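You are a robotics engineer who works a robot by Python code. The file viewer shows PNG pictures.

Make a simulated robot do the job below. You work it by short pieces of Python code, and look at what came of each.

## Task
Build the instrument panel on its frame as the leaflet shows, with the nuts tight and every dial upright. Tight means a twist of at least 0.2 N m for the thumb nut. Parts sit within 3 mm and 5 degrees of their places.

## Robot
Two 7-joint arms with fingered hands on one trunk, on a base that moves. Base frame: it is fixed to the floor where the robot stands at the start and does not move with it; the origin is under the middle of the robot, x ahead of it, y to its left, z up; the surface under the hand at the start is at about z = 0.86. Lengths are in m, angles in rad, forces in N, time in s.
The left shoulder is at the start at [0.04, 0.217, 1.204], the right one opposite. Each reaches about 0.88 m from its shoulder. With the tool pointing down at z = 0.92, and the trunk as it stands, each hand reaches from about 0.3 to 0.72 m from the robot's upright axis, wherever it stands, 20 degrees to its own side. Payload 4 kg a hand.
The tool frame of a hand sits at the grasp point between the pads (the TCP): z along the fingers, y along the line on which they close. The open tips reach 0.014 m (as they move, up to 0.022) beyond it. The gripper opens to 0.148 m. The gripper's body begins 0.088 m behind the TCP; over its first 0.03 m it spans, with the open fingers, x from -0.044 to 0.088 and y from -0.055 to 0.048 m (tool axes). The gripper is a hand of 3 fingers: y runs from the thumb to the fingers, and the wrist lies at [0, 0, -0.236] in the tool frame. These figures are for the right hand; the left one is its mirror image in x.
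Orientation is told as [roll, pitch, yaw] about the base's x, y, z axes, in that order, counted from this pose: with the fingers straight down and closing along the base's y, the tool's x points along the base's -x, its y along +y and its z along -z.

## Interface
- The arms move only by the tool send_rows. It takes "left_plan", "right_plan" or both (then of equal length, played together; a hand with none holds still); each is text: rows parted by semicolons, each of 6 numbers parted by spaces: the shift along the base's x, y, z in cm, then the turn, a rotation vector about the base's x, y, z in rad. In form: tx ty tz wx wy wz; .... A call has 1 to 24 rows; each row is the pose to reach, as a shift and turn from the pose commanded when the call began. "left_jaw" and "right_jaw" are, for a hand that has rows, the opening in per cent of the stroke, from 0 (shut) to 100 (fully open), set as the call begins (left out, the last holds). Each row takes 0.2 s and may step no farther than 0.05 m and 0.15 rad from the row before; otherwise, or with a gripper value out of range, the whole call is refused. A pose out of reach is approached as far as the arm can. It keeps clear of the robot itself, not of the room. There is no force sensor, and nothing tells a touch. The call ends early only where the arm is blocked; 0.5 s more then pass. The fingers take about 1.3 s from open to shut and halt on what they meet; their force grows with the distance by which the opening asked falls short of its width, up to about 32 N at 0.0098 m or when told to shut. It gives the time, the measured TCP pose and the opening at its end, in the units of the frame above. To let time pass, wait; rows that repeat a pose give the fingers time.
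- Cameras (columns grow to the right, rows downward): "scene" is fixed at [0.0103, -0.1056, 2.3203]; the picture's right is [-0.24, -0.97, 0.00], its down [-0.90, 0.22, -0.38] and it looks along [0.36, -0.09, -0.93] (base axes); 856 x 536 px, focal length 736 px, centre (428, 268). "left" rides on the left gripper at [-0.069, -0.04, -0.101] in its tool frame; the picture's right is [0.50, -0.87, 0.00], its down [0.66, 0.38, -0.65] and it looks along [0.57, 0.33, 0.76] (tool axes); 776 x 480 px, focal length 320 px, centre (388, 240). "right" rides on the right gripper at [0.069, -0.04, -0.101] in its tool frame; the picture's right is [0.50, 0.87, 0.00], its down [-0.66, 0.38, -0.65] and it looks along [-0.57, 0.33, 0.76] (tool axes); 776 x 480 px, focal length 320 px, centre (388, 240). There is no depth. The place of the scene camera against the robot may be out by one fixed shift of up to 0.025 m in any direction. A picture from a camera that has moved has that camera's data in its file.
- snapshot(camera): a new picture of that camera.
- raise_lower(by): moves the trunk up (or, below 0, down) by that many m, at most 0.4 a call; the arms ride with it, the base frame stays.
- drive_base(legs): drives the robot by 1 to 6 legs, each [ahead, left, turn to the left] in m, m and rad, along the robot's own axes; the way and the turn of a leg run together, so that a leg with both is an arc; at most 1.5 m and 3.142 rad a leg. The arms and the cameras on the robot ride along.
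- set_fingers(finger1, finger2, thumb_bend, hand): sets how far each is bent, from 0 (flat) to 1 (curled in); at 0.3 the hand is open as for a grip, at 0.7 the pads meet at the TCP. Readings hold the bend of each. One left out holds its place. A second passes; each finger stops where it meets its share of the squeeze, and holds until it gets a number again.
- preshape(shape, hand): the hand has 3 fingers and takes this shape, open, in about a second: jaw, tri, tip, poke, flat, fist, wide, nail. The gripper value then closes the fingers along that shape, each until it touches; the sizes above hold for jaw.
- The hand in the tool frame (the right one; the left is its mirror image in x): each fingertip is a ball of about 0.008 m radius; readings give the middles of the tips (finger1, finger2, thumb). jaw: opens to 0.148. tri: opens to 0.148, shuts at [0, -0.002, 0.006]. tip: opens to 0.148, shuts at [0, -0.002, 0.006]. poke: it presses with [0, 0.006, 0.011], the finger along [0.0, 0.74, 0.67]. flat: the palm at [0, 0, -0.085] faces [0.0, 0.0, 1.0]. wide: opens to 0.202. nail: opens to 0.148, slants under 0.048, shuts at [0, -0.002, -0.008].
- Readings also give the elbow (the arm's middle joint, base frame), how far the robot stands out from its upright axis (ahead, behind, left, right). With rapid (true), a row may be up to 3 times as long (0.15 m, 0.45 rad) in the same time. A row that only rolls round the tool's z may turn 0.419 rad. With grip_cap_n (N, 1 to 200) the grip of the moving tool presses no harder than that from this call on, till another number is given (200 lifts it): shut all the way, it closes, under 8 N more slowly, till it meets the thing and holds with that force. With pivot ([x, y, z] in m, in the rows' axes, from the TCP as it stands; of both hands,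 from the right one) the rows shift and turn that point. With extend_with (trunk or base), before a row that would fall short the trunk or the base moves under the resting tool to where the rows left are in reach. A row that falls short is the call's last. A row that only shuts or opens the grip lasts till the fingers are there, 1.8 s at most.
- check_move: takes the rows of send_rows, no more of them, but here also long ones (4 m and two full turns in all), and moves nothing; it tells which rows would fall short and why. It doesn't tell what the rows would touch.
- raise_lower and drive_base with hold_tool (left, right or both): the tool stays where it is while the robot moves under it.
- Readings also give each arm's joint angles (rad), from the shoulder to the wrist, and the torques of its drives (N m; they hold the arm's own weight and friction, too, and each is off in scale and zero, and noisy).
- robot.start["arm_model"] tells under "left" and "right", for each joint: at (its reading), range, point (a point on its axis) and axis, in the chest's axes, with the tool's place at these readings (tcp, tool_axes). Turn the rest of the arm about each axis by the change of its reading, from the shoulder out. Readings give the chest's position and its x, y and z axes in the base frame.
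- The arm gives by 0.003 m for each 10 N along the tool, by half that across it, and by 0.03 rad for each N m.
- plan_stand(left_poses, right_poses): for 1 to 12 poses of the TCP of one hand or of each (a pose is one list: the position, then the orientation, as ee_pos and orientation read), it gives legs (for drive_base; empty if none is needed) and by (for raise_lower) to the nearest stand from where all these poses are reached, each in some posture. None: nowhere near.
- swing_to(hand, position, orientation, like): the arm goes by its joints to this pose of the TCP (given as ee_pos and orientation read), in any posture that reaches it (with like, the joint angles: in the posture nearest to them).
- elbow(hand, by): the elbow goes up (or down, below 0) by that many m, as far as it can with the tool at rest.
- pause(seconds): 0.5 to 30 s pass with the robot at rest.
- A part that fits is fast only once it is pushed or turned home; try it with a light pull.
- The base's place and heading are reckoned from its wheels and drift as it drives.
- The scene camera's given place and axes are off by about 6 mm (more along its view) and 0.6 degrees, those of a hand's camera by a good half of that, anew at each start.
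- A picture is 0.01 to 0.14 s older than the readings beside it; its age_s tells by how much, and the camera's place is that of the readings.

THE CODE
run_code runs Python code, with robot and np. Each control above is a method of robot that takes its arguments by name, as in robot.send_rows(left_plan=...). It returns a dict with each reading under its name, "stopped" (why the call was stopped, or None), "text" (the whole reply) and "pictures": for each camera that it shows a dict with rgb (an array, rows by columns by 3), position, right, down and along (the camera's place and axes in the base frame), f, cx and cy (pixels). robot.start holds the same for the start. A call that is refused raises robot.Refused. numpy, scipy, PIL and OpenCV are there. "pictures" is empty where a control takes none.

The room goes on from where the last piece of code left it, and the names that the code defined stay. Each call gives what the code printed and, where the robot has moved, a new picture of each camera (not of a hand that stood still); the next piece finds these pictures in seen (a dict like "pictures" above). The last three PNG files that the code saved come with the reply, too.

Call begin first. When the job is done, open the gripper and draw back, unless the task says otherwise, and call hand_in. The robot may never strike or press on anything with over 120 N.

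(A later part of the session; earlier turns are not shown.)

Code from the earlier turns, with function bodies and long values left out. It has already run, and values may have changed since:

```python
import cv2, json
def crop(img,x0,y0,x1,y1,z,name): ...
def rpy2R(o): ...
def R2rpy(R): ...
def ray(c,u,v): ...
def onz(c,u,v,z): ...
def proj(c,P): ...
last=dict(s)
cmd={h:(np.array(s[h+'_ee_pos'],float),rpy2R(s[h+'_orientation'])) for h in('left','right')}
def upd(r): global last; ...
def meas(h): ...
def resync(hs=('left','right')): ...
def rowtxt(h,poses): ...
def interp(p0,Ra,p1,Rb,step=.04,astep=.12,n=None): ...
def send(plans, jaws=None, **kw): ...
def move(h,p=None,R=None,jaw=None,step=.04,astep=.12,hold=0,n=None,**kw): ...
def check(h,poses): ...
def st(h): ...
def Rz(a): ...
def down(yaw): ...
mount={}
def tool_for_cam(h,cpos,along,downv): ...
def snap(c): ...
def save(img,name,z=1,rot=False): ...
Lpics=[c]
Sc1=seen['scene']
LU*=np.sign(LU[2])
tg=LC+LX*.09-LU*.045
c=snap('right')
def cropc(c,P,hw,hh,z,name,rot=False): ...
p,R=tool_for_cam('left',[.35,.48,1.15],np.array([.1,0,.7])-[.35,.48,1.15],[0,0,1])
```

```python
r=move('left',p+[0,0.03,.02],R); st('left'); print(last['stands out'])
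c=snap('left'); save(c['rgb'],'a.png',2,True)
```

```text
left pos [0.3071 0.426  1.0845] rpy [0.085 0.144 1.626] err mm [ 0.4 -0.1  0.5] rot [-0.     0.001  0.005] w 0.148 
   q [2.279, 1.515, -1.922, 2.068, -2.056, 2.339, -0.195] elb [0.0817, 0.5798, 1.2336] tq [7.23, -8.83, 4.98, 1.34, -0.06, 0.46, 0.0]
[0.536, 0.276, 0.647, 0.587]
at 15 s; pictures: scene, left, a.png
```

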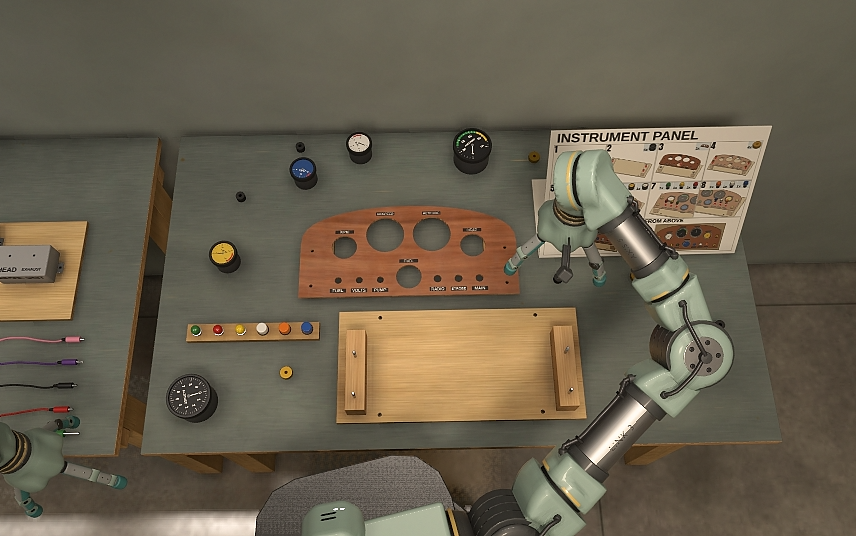

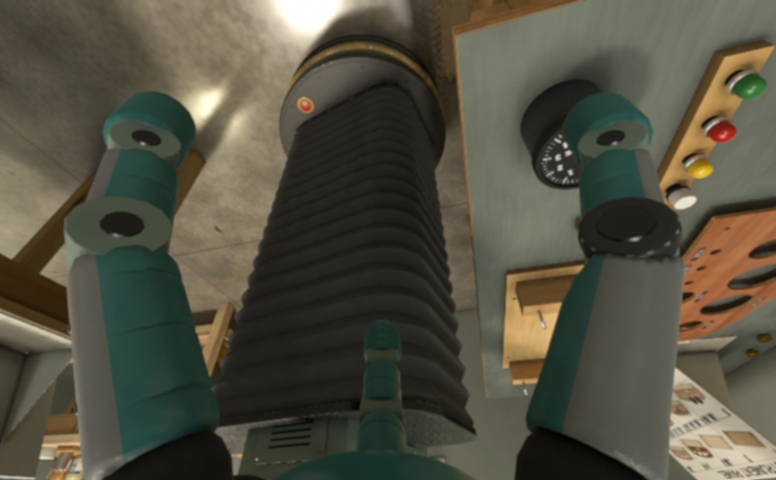

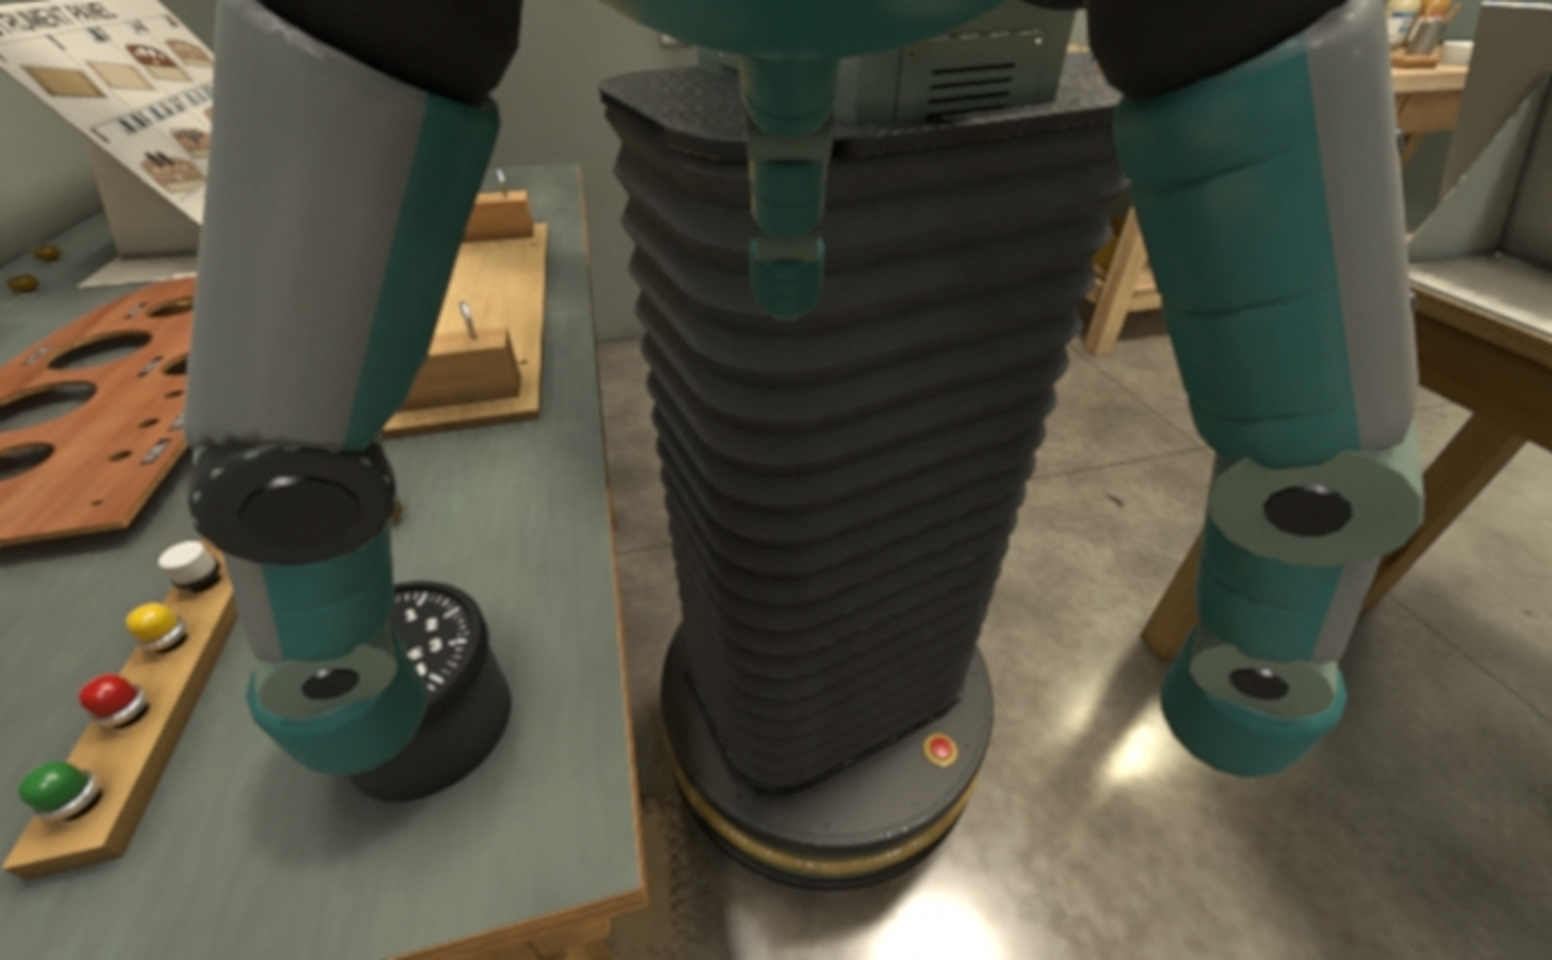

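```python
Lb=c; Sc2=seen['scene']
def tri(obs):
    A=np.zeros((3,3));b=np.zeros(3)
    for c_,u,v in obs:
        p_,d=ray(c_,u,v); M=np.eye(3)-np.outer(d,d); A+=M; b+=M@p_
    P=np.linalg.solve(A,b)
    return P,[np.round(proj(c_,P)-[u,v],1) for c_,u,v in obs]
print(tri([(Lb,475,432),(Sc2,418,456)]))
TH=np.radians(-13.0)
def toT(P): return Rz(-TH)@np.asarray(P,float)
def frT(P): return Rz(TH)@np.asarray(P,float)
for uv in [(256,530),(258,512),(272,490),(388,456),(418,456),(440,472),(455,505)]:
    P=onz(Sc2,*uv,1.05); print(uv,P,toT(P))
for uv in [(776-23/2,480-283/2),(776-47/2,480-253/2)]:
    P=onz(Lb,*uv,.87); print(P,toT(P))
crop(Sc2['rgb'],230,420,520,536,4,'a.png')
```

```text
(array([ 0.1836, -0.1319,  1.0738]), [array([-3.3, -0.4]), array([ 0.1, -3.5])])
(256, 530) [0.1309 0.1527 1.05  ] [0.0932 0.1783 1.05  ]
(258, 512) [0.1578 0.1452 1.05  ] [0.1211 0.1769 1.05  ]
(272, 490) [0.1865 0.1171 1.05  ] [0.1554 0.1561 1.05  ]
(388, 456) [ 0.1936 -0.0818  1.05  ] [ 0.2071 -0.0362  1.05  ]
(418, 456) [ 0.1813 -0.1309  1.05  ] [ 0.2061 -0.0868  1.05  ]
(440, 472) [ 0.147  -0.1604  1.05  ] [ 0.1793 -0.1233  1.05  ]
(455, 505) [ 0.0899 -0.1713  1.05  ] [ 0.1262 -0.1467  1.05  ]
[ 0.803  -0.5407  0.87  ] [ 0.904  -0.3463  0.87  ]
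[ 0.8091 -0.6531  0.87  ] [ 0.9353 -0.4544  0.87  ]
at 15 s; pictures: a.png
```

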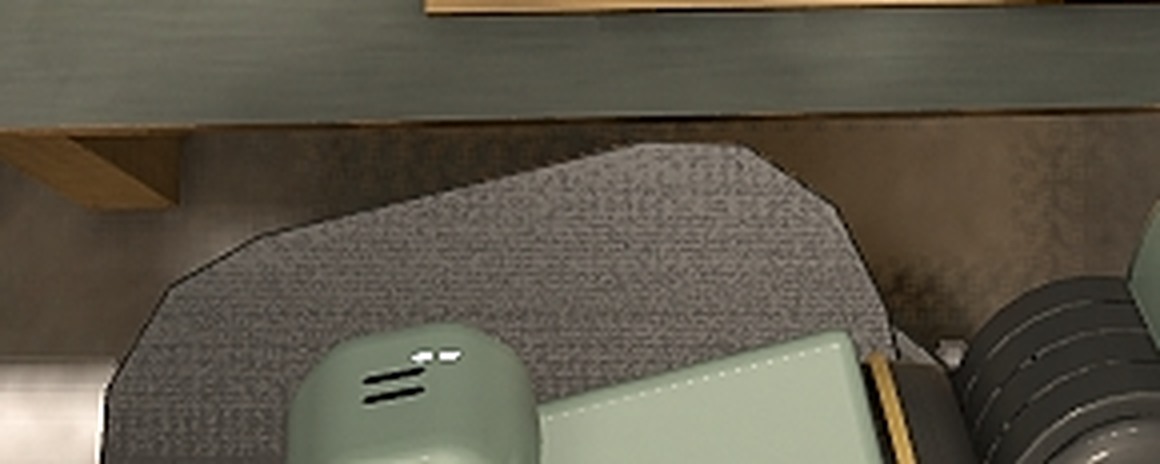

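```python
def drive(legs,**kw):
    r=upd(robot.drive_base(legs=legs,**kw)); resync()
    b=last['robot x, y, heading']; print('base',b,'T',toT([b[0],b[1],0])[:2],np.degrees(b[2]-TH)); return r
r=drive([[0,0,TH+.003],[-.005,-.165,0]]); print(r['text'])
```

```text
base [-0.0442, -0.1628, -0.229] T [-0.0064 -0.1686] -0.12073350849585163
clock: 18.0
left_ee_pos: [0.352, 0.1835, 1.086]
left_orientation: [0.087, 0.141, 1.395]
left_width: 0.148
left_shape: jaw
left_bend: [0.3, 0.3, 0.3]
left_fingertips: [[-0.0707, 0.0407, 0.0066], [0.0707, 0.0408, 0.006], [-0.0005, -0.0822, 0.0057]]
left_joint angles: [2.279, 1.518, -1.922, 2.068, -2.059, 2.34, -0.199]
left_joint torques: [7.1, -8.91, 4.87, 0.88, -0.06, 0.48, 0.02]
left_elbow: [0.1668, 0.3849, 1.228]
right_ee_pos: [0.2991, -0.6719, 1.2036]
right_orientation: [-0.001, 0.004, -1.129]
right_width: 0.1479
right_shape: jaw
right_bend: [0.3, 0.3, 0.3]
right_fingertips: [[0.0709, 0.0403, 0.0055], [-0.0701, 0.0405, 0.0059], [0.0, -0.0818, 0.006]]
right_joint angles: [2.201, 1.052, -1.737, 1.534, -2.302, 2.569, 1.951]
right_joint torques: [10.28, -6.64, 6.52, -0.1, 0.15, -0.13, 0.07]
right_elbow: [0.0415, -0.7143, 1.3254]
trunk travel left (down, up): [-0.38, 0.126]
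robot x, y, heading: [-0.0442, -0.1628, -0.229]
stands out: [0.536, 0.276, 0.645, 0.589]
chest position: [-0.0384, -0.1639, 1.2083]
chest axes: [[0.974, -0.2266, -0.0032], [0.2267, 0.974, 0.0012], [0.0028, -0.0019, 1.0]]
at 18 s; pictures: scene, right, left
```

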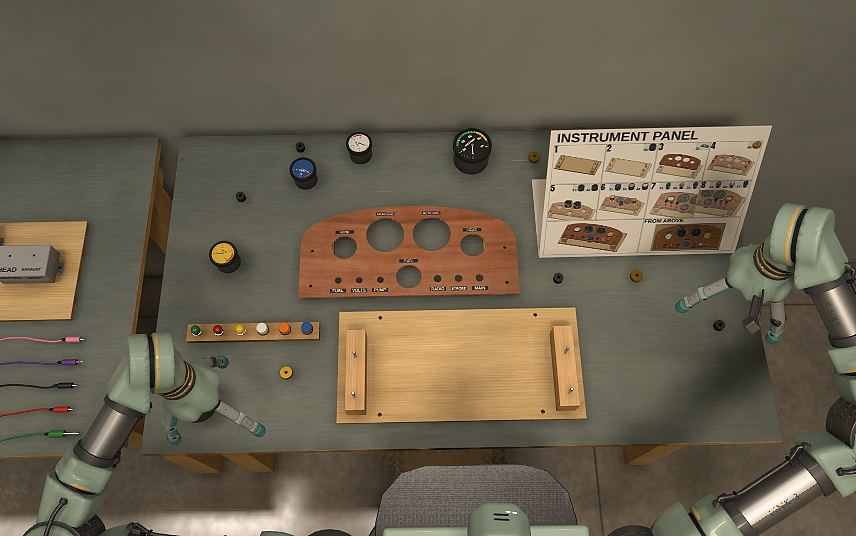

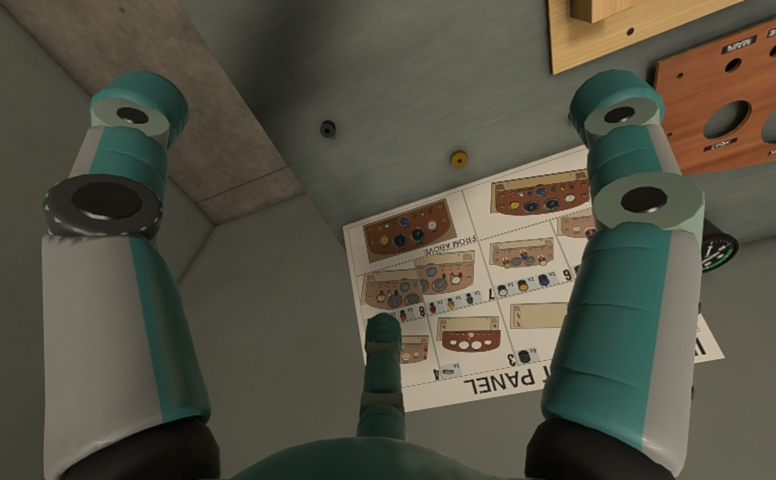

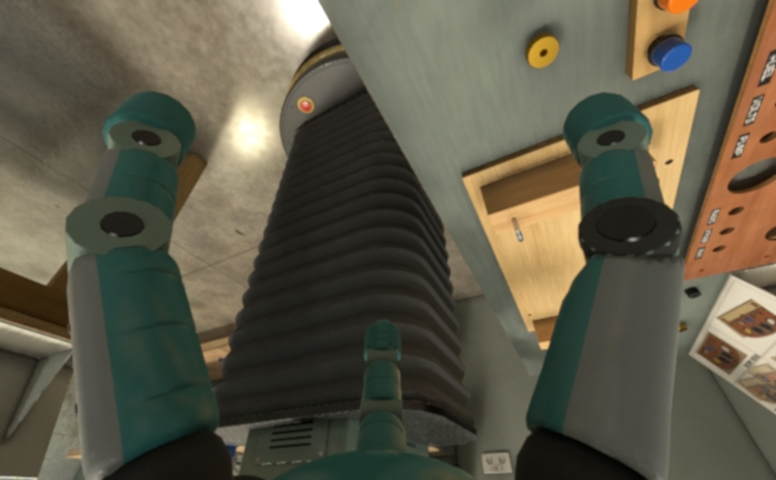

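```python
def dT(yaw): return down(TH+yaw)
def yawof(h):
    R=cmd[h][1]; return R2rpy(R)[2]-TH
def goto(h,pT,yaw=None,R=None,**kw):
    return move(h,frT(pT),dT(yaw) if yaw is not None else R,**kw)
def shot(h):
    c=snap(h); c=dict(c); c['tcp']=meas(h); c['hand']=h; c['tips']=np.array(last[h+'_fingertips']); c['q']=np.array(last[h+'_joint angles']); c['base']=list(last['robot x, y, heading']); return c
def settle(t=.5): return upd(robot.pause(seconds=t))
calR=[]
goto('right',[.45,-.45,1.12],-.9)
for pT,yaw in [([.53,-.22,1.04],-.9),([.55,-.22,.97],-.6),([.55,-.20,.97],0.2),([.53,-.22,1.03],.7),([.54,-.2,.97],1.3),([.53,-.2,1.0],2.0),([.52,-.2,.97],2.7),([.52,-.2,1.03],3.3)]:
    r=goto('right',pT,yaw); settle(); st('right'); calR.append(shot('right'))
def sheet(cs,name,cols=2,z=1):
    ims=[c['rgb'] if isinstance(c,dict) else c for c in cs]
    H=max(i.shape[0] for i in ims);W=max(i.shape[1] for i in ims); rows=(len(ims)+cols-1)//cols
    o=np.zeros((rows*H,cols*W,3),np.uint8)
    for k,i in enumerate(ims): o[k//cols*H:k//cols*H+i.shape[0],k%cols*W:k%cols*W+i.shape[1]]=i
    save(o,name,z)
sheet(calR[:4],'a.png');sheet(calR[4:],'b.png')
```

```text
right pos [ 0.4665 -0.3314  1.0416] rpy [-0.002 -0.001 -1.13 ] err mm [-0.4  2.2  1.6] rot [-0.002  0.001 -0.003] w 0.1479 
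   q [1.6, 0.293, -1.382, 1.468, -2.346, 2.206, 2.869] elb [0.2777, -0.5354, 1.2224] tq [15.7, 0.38, 7.1, 0.92, 0.14, -0.14, 0.06]
right pos [ 0.4859 -0.3376  0.9695] rpy [-0.002 -0.003 -0.826] err mm [-0.5  0.5 -0.5] rot [-0.004 -0.001  0.001] w 0.1479 
   q [1.501, 0.279, -1.45, 1.389, -2.34, 2.033, 2.59] elb [0.28, -0.5324, 1.1878] tq [16.26, -0.38, 6.96, 0.98, 0.11, -0.14, 0.04]
right pos [ 0.4915 -0.3182  0.9698] rpy [-0.003  0.002 -0.028] err mm [ 0.6  0.4 -0.2] rot [-0.003  0.002 -0.001] w 0.1479 
   q [1.566, 0.23, -1.562, 1.347, -2.201, 1.918, 1.868] elb [0.2862, -0.5154, 1.2077] tq [16.07, -0.08, 6.93, 0.68, 0.08, -0.13, 0.09]
right pos [ 0.4682 -0.3323  1.0293] rpy [0.002 0.002 0.474] err mm [ 1.3  1.3 -0.7] rot [0.001 0.003 0.001] w 0.1479 
   q [1.707, 0.305, -1.599, 1.47, -2.079, 1.944, 1.396] elb [0.2721, -0.5412, 1.2571] tq [15.71, -0.43, 7.12, 0.25, 0.08, -0.14, 0.09]
right pos [ 0.4816 -0.3143  0.9698] rpy [ 0.003 -0.003  1.073] err mm [ 0.4  2.  -0.2] rot [ 0.004  0.001 -0.   ] w 0.1479 
   q [1.635, 0.243, -1.682, 1.401, -2.047, 1.785, 0.866] elb [0.2858, -0.5211, 1.2253] tq [16.05, -0.25, 7.03, 0.4, 0.06, -0.17, 0.11]
right pos [ 0.4703 -0.3142  0.9999] rpy [ 0.005 -0.006  1.773] err mm [-1.1 -0.1 -0.1] rot [ 0.005  0.006 -0.   ] w 0.1479 
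   q [1.733, 0.255, -1.738, 1.452, -1.941, 1.761, 0.199] elb [0.2827, -0.5226, 1.2612] tq [15.68, -0.03, 6.95, -0.21, 0.07, -0.19, 0.06]
right pos [ 0.462  -0.3107  0.9687] rpy [ 0.003 -0.006  2.474] err mm [ 0.3  1.1 -1.3] rot [0.001 0.007 0.001] w 0.1479 
   q [1.717, 0.253, -1.81, 1.494, -1.906, 1.655, -0.421] elb [0.2845, -0.5226, 1.2547] tq [16.0, -0.41, 7.03, -0.19, 0.07, -0.19, 0.06]
right pos [ 0.463  -0.3111  1.0297] rpy [ 0.004 -0.003  3.075] err mm [ 1.3  0.7 -0.3] rot [-0.004  0.003  0.002] w 0.1479 
   q [1.852, 0.243, -1.831, 1.478, -1.798, 1.702, -1.072] elb [0.2753, -0.5173, 1.3042] tq [15.18, 0.33, 6.86, -0.6, 0.08, -0.21, 0.1]
at 38 s; pictures: scene, right, a.png, b.png
```

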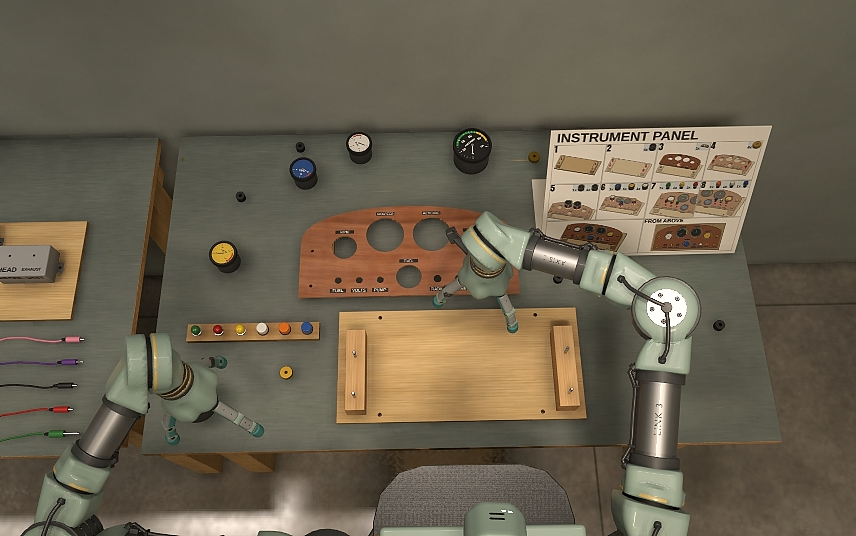

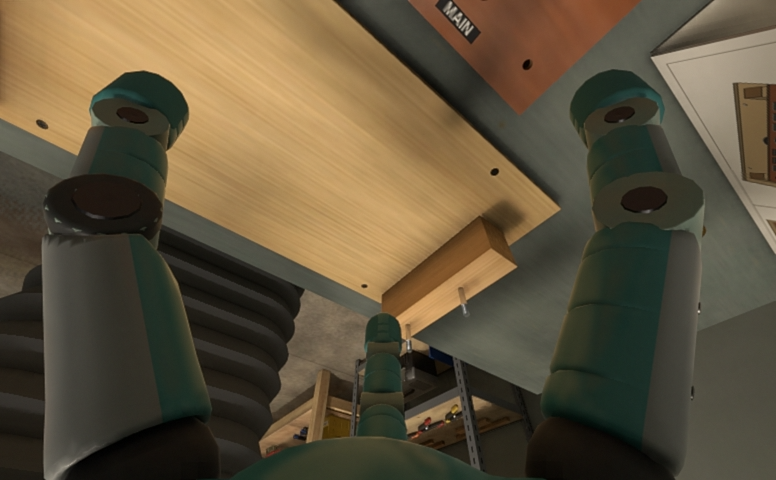

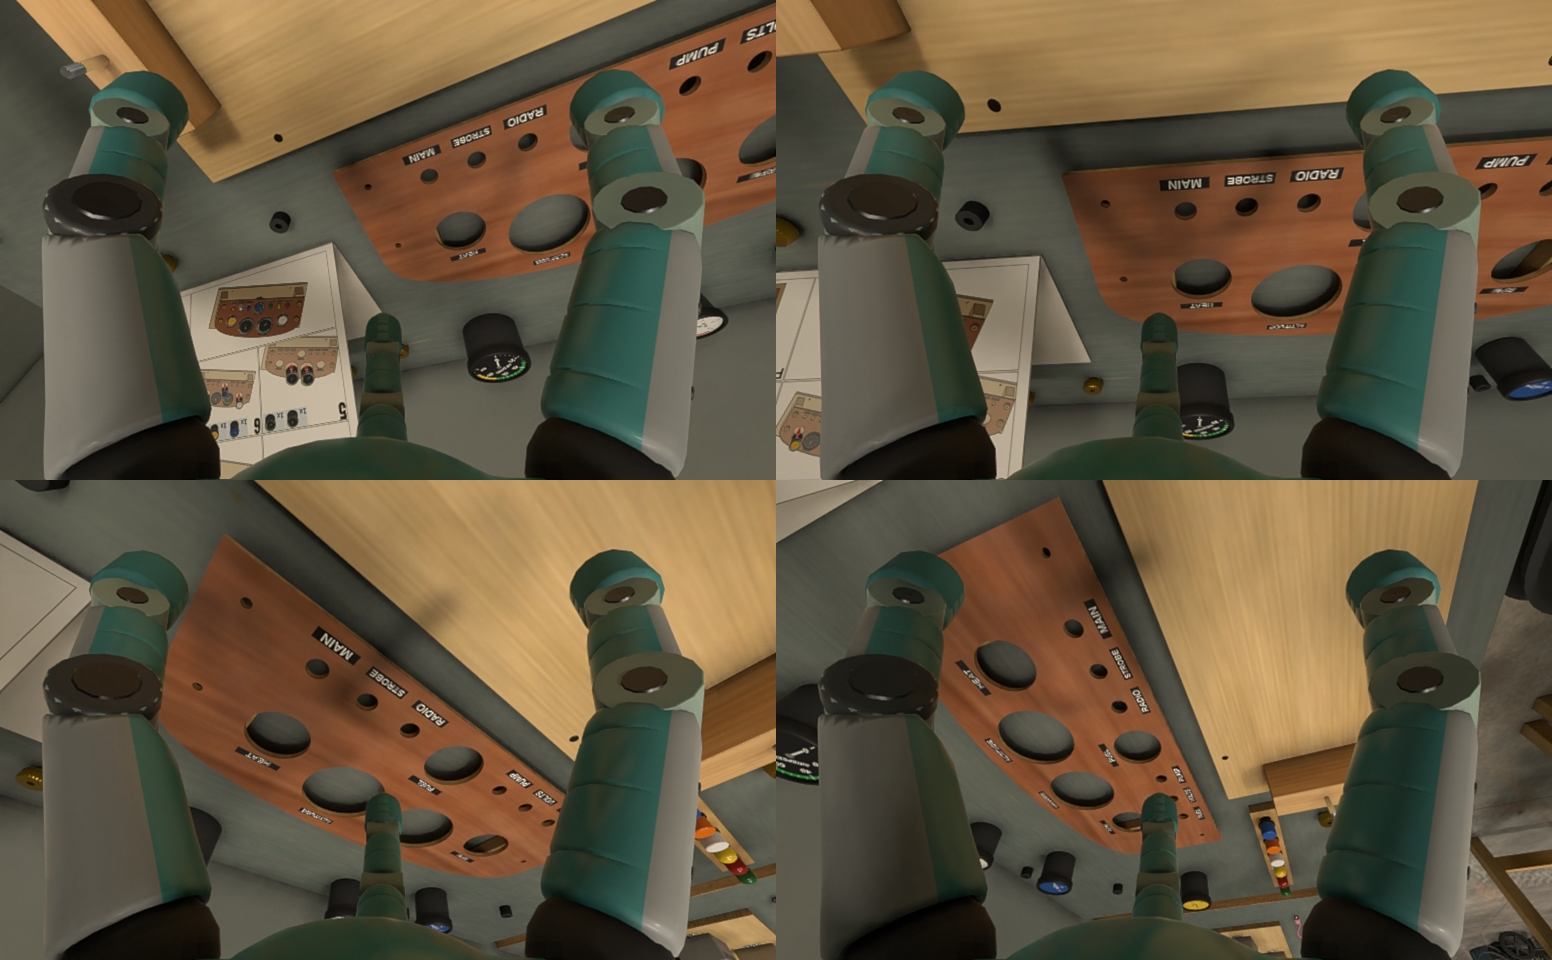

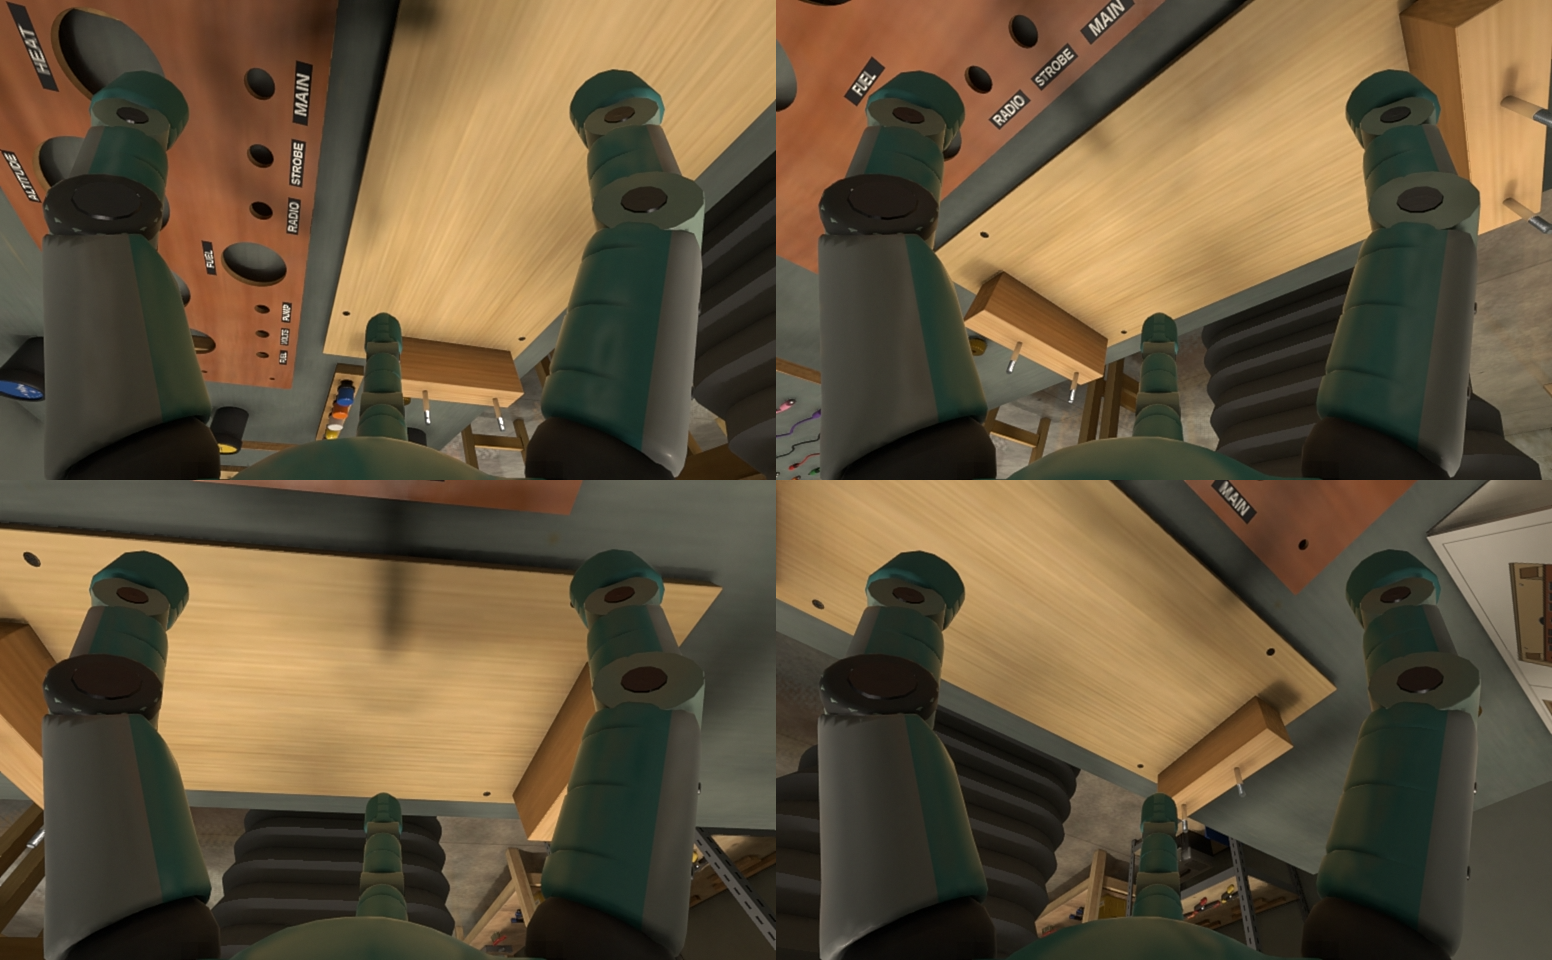

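```python
goto('right',[.45,-.45,1.12],0.5)
calL=[]
goto('left',[.45,.05,1.10],1.6)
for pT,yaw in [([.53,-.10,1.04],1.6),([.55,-.10,.97],2.2),([.55,-.12,.97],3.0),([.53,-.1,1.03],3.7),([.53,-.1,.98],4.2),([.54,-.12,.97],1.0),([.53,-.12,1.0],.3),([.52,-.12,.97],-.4),([.52,-.12,1.03],-1.0)]:
    y0=yawof('left'); 
    d=yaw-y0
    if abs(yaw-1.0)<1e-6: goto('left',[.53,-.1,1.0],2.6)
    r=goto('left',pT,yaw); settle(); st('left'); calL.append(shot('left'))
sheet(calL[:4],'a.png');sheet(calL[4:],'b.png')
```

```text
left pos [ 0.4935 -0.2172  1.0397] rpy [-0.001  0.003  1.368] err mm [-0.4 -0.5 -0.3] rot [-0.003 -0.    -0.005] w 0.148 
   q [1.827, 0.332, -1.752, 1.497, -1.883, 1.798, 0.6] elb [0.4036, 0.0485, 1.291] tq [19.78, 1.63, 5.31, 0.47, -0.09, 0.34, 0.07]
left pos [ 0.5129 -0.2215  0.9681] rpy [ 0.001 -0.001  1.974] err mm [-0.5 -0.3 -1.9] rot [0.001 0.001 0.001] w 0.148 
   q [1.672, 0.309, -1.738, 1.417, -1.993, 1.74, 1.189] elb [0.4063, 0.0412, 1.2376] tq [20.03, 1.65, 5.58, 1.29, -0.09, 0.38, -0.04]
left pos [ 0.5094 -0.2386  0.9684] rpy [0.003 0.    2.773] err mm [ 0.5  2.  -1.6] rot [-0.003  0.001 -0.   ] w 0.148 
   q [1.621, 0.271, -1.656, 1.384, -2.082, 1.817, 1.969] elb [0.4113, 0.0267, 1.2211] tq [20.17, 1.07, 5.33, 1.59, -0.09, 0.41, 0.01]
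left pos [ 0.4937 -0.2156  1.0291] rpy [-0.001  0.002 -2.813] err mm [-0.2  1.1 -0.9] rot [ 0.002 -0.002 -0.003] w 0.148 
   q [1.688, 0.342, -1.559, 1.503, -2.128, 1.991, 2.635] elb [0.4098, 0.0533, 1.2523] tq [19.79, 0.72, 5.53, 1.43, -0.02, 0.37, -0.01]
left pos [ 0.4936 -0.2154  0.98  ] rpy [-0.004  0.005 -2.309] err mm [-0.3  1.3  0. ] rot [ 0.006 -0.     0.001] w 0.148 
   q [1.463, 0.332, -1.354, 1.517, -2.454, 2.178, 3.032] elb [0.4093, 0.0504, 1.1723] tq [20.31, 1.01, 5.25, 2.84, 0.04, 0.35, 0.0]
left pos [ 0.4997 -0.2363  0.9681] rpy [0.002 0.    0.775] err mm [ 0.5  2.1 -1.9] rot [0.001 0.001 0.002] w 0.148 
   q [1.691, 0.276, -1.763, 1.438, -1.96, 1.716, 0.049] elb [0.4109, 0.0293, 1.2428] tq [20.69, 0.81, 5.56, 0.71, -0.04, 0.4, -0.05]
left pos [ 0.489  -0.2354  0.9975] rpy [0.004 0.005 0.074] err mm [-0.4  0.7 -2.5] rot [0.004 0.005 0.001] w 0.148 
   q [1.78, 0.279, -1.808, 1.473, -1.868, 1.7, -0.635] elb [0.4048, 0.0319, 1.2753] tq [19.89, 1.36, 5.37, 0.83, -0.1, 0.32, 0.07]
left pos [ 0.4785 -0.2326  0.9675] rpy [ 0.001  0.006 -0.628] err mm [-1.2  1.3 -2.5] rot [ 0.004  0.004 -0.001] w 0.148 
   q [1.761, 0.284, -1.868, 1.532, -1.848, 1.6, -1.248] elb [0.4052, 0.0361, 1.2647] tq [19.13, 1.67, 5.54, 0.77, -0.1, 0.31, 0.08]
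left pos [ 0.4783 -0.2342  1.0291] rpy [ 0.002  0.006 -1.228] err mm [-1.4 -0.3 -0.9] rot [ 0.006  0.    -0.001] w 0.148 
   q [1.894, 0.276, -1.88, 1.518, -1.749, 1.658, -1.906] elb [0.3969, 0.0292, 1.3114] tq [18.77, 1.56, 5.16, 0.06, -0.1, 0.34, 0.08]
at 70 s; pictures: scene, right, left, a.png, b.png
```

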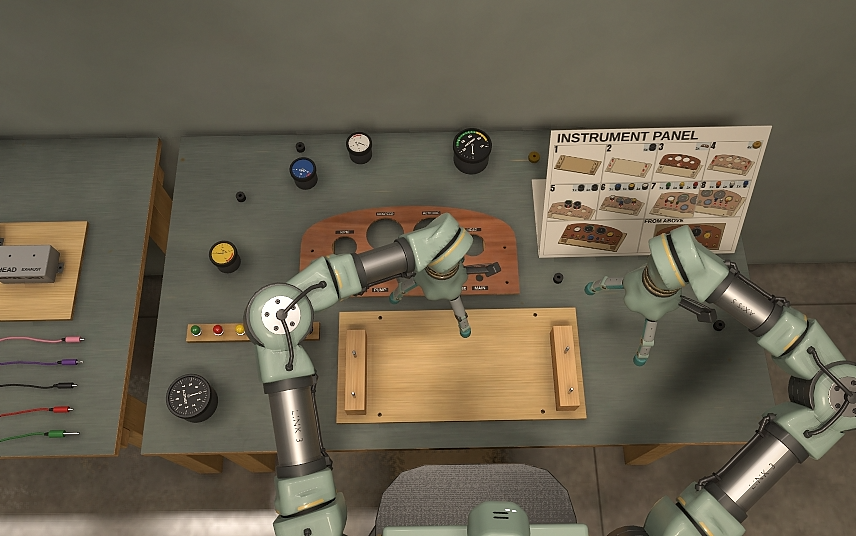

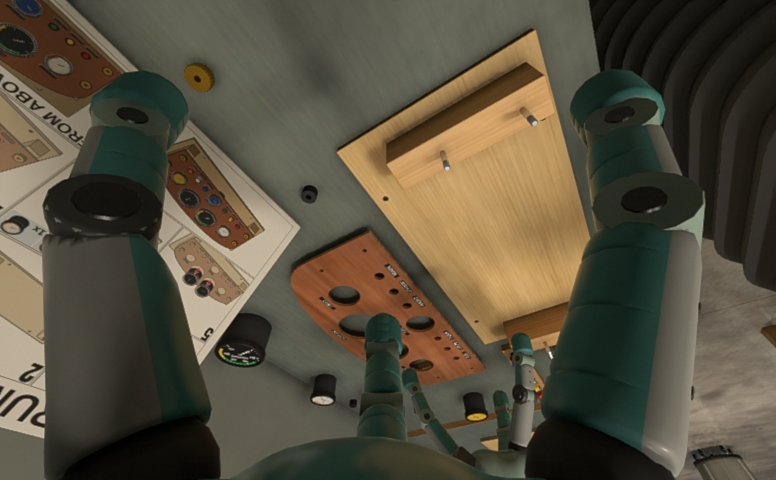

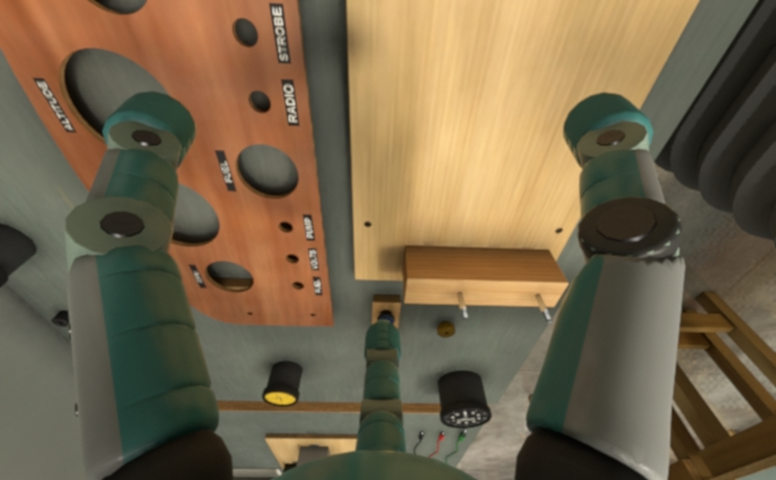

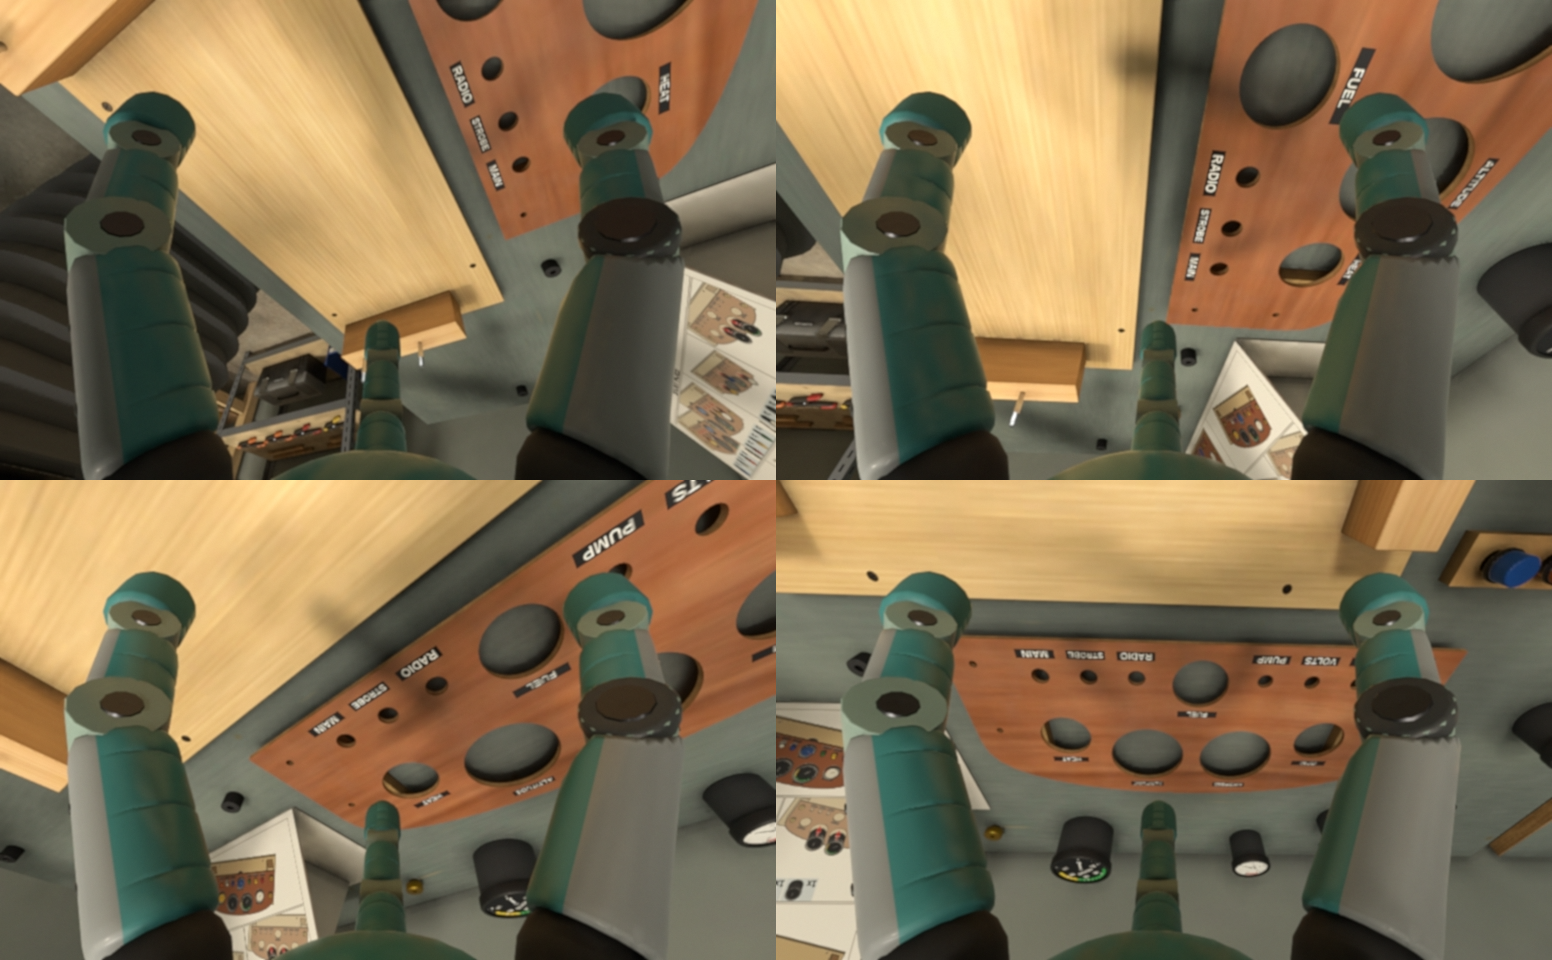

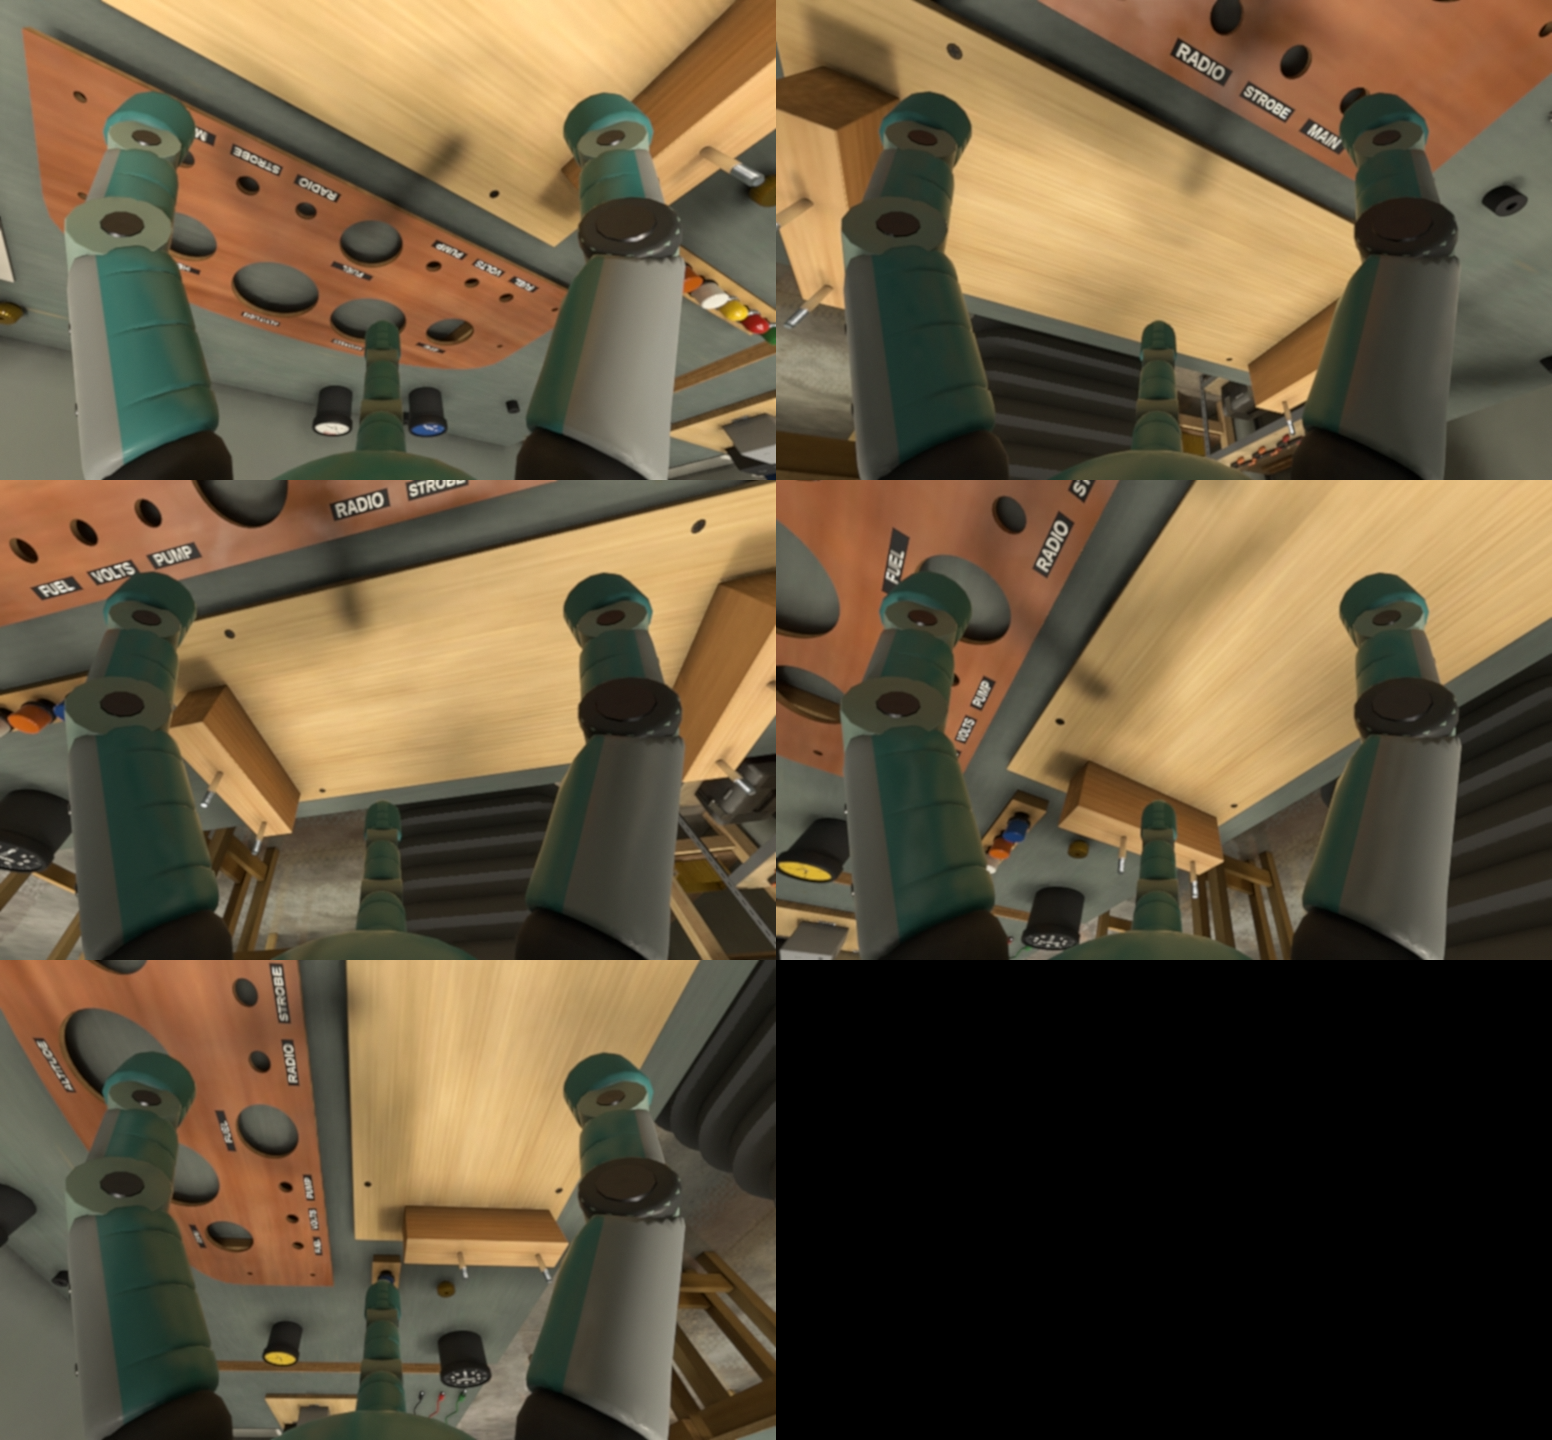

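```python
RT=Rz(TH)
cal={h:dict(t=mount[h][0].copy(),R=mount[h][1].copy(),f=320.,k1=0.,cx=388.,cy=240.) for h in mount}
def campose(c):
    # in T frame
    if 'hand' in c:
        k=cal[c['hand']]; p,R=c['tcp']
        p=RT.T@p; R=RT.T@R
        return p+R@k['t'],R@k['R'],k
    k=cal.get('scene')
    if k is None:
        return RT.T@np.array(c['position']),RT.T@np.array([c['right'],c['down'],c['along']]).T,dict(f=c['f'],k1=0,cx=c['cx'],cy=c['cy'])
    return k['t'],k['R'],k
def prj(c,P):
    p,R,k=campose(c); q=(np.asarray(P,float)-p)@R
    x=q[...,:2]/np.maximum(q[...,2:3],1e-4); r2=(x**2).sum(-1,keepdims=True)
    return x*(1+k['k1']*np.minimum(r2,4))*k['f']+[k['cx']-.5,k['cy']-.5]
def rayT(c,u,v):
    p,R,k=campose(c); xd=(np.array([u,v],float)-[k['cx']-.5,k['cy']-.5])/k['f']; x=xd.copy()
    for _ in range(10): x=xd/(1+k['k1']*(x@x))
    d=R@np.r_[x,1]; return p,d/np.linalg.norm(d)
def onzT(c,u,v,z):
    p,d=rayT(c,u,v); return p+d*(z-p[2])/d[2]
def triT(obs):
    A=np.zeros((3,3));b=np.zeros(3)
    for c_,u,v in obs:
        p_,d=rayT(c_,u,v); M=np.eye(3)-np.outer(d,d); A+=M; b+=M@p_
    P=np.linalg.solve(A,b)
    return P,np.array([prj(c_,P)-[u,v] for c_,u,v in obs])
def rect(c,C,hx,hy,res,interp_=cv2.INTER_CUBIC):
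    # top view: up = +X', right = -Y'
    nx=int(round(hx/res));ny=int(round(hy/res))
    X=C[0]-np.arange(-nx,nx+1)*res; Y=C[1]-np.arange(-ny,ny+1)*res
    P=np.stack(np.broadcast_arrays(X[:,None],Y[None,:],C[2]),-1)
    uv=prj(c,P).astype(np.float32)
    return cv2.remap(c['rgb'],uv[...,0],uv[...,1],interp_),P,uv
def grid(img,P,stepm=.01,col=(0,255,255)):
    img=img.copy(); X=P[:,0,0];Y=P[0,:,1]
    for x in np.arange(np.ceil(X.min()/stepm),X.max()/stepm)*stepm:
        i=int(round((X[0]-x)/(X[0]-X[1]))); cv2.line(img,(0,i),(8,i),col,1); cv2.putText(img,'%.3f'%x,(10,i+4),0,.35,col,1)
    for y in np.arange(np.ceil(Y.min()/stepm),Y.max()/stepm)*stepm:
        j=int(round((Y[0]-y)/(Y[0]-Y[1]))); cv2.line(img,(j,0),(j,8),col,1); cv2.putText(img,'%.3f'%y,(j-18,20),0,.35,col,1)
    return img
ims=[]
for c in (calR[0],calR[3],calL[3],calL[8]):
    im,P,_=rect(c,[.55,-.16,.875],.26,.28,.0007); ims.append(grid(im,P,.05))
sheet(ims,'a.png')
```

```text
at 70 s; pictures: a.png
```

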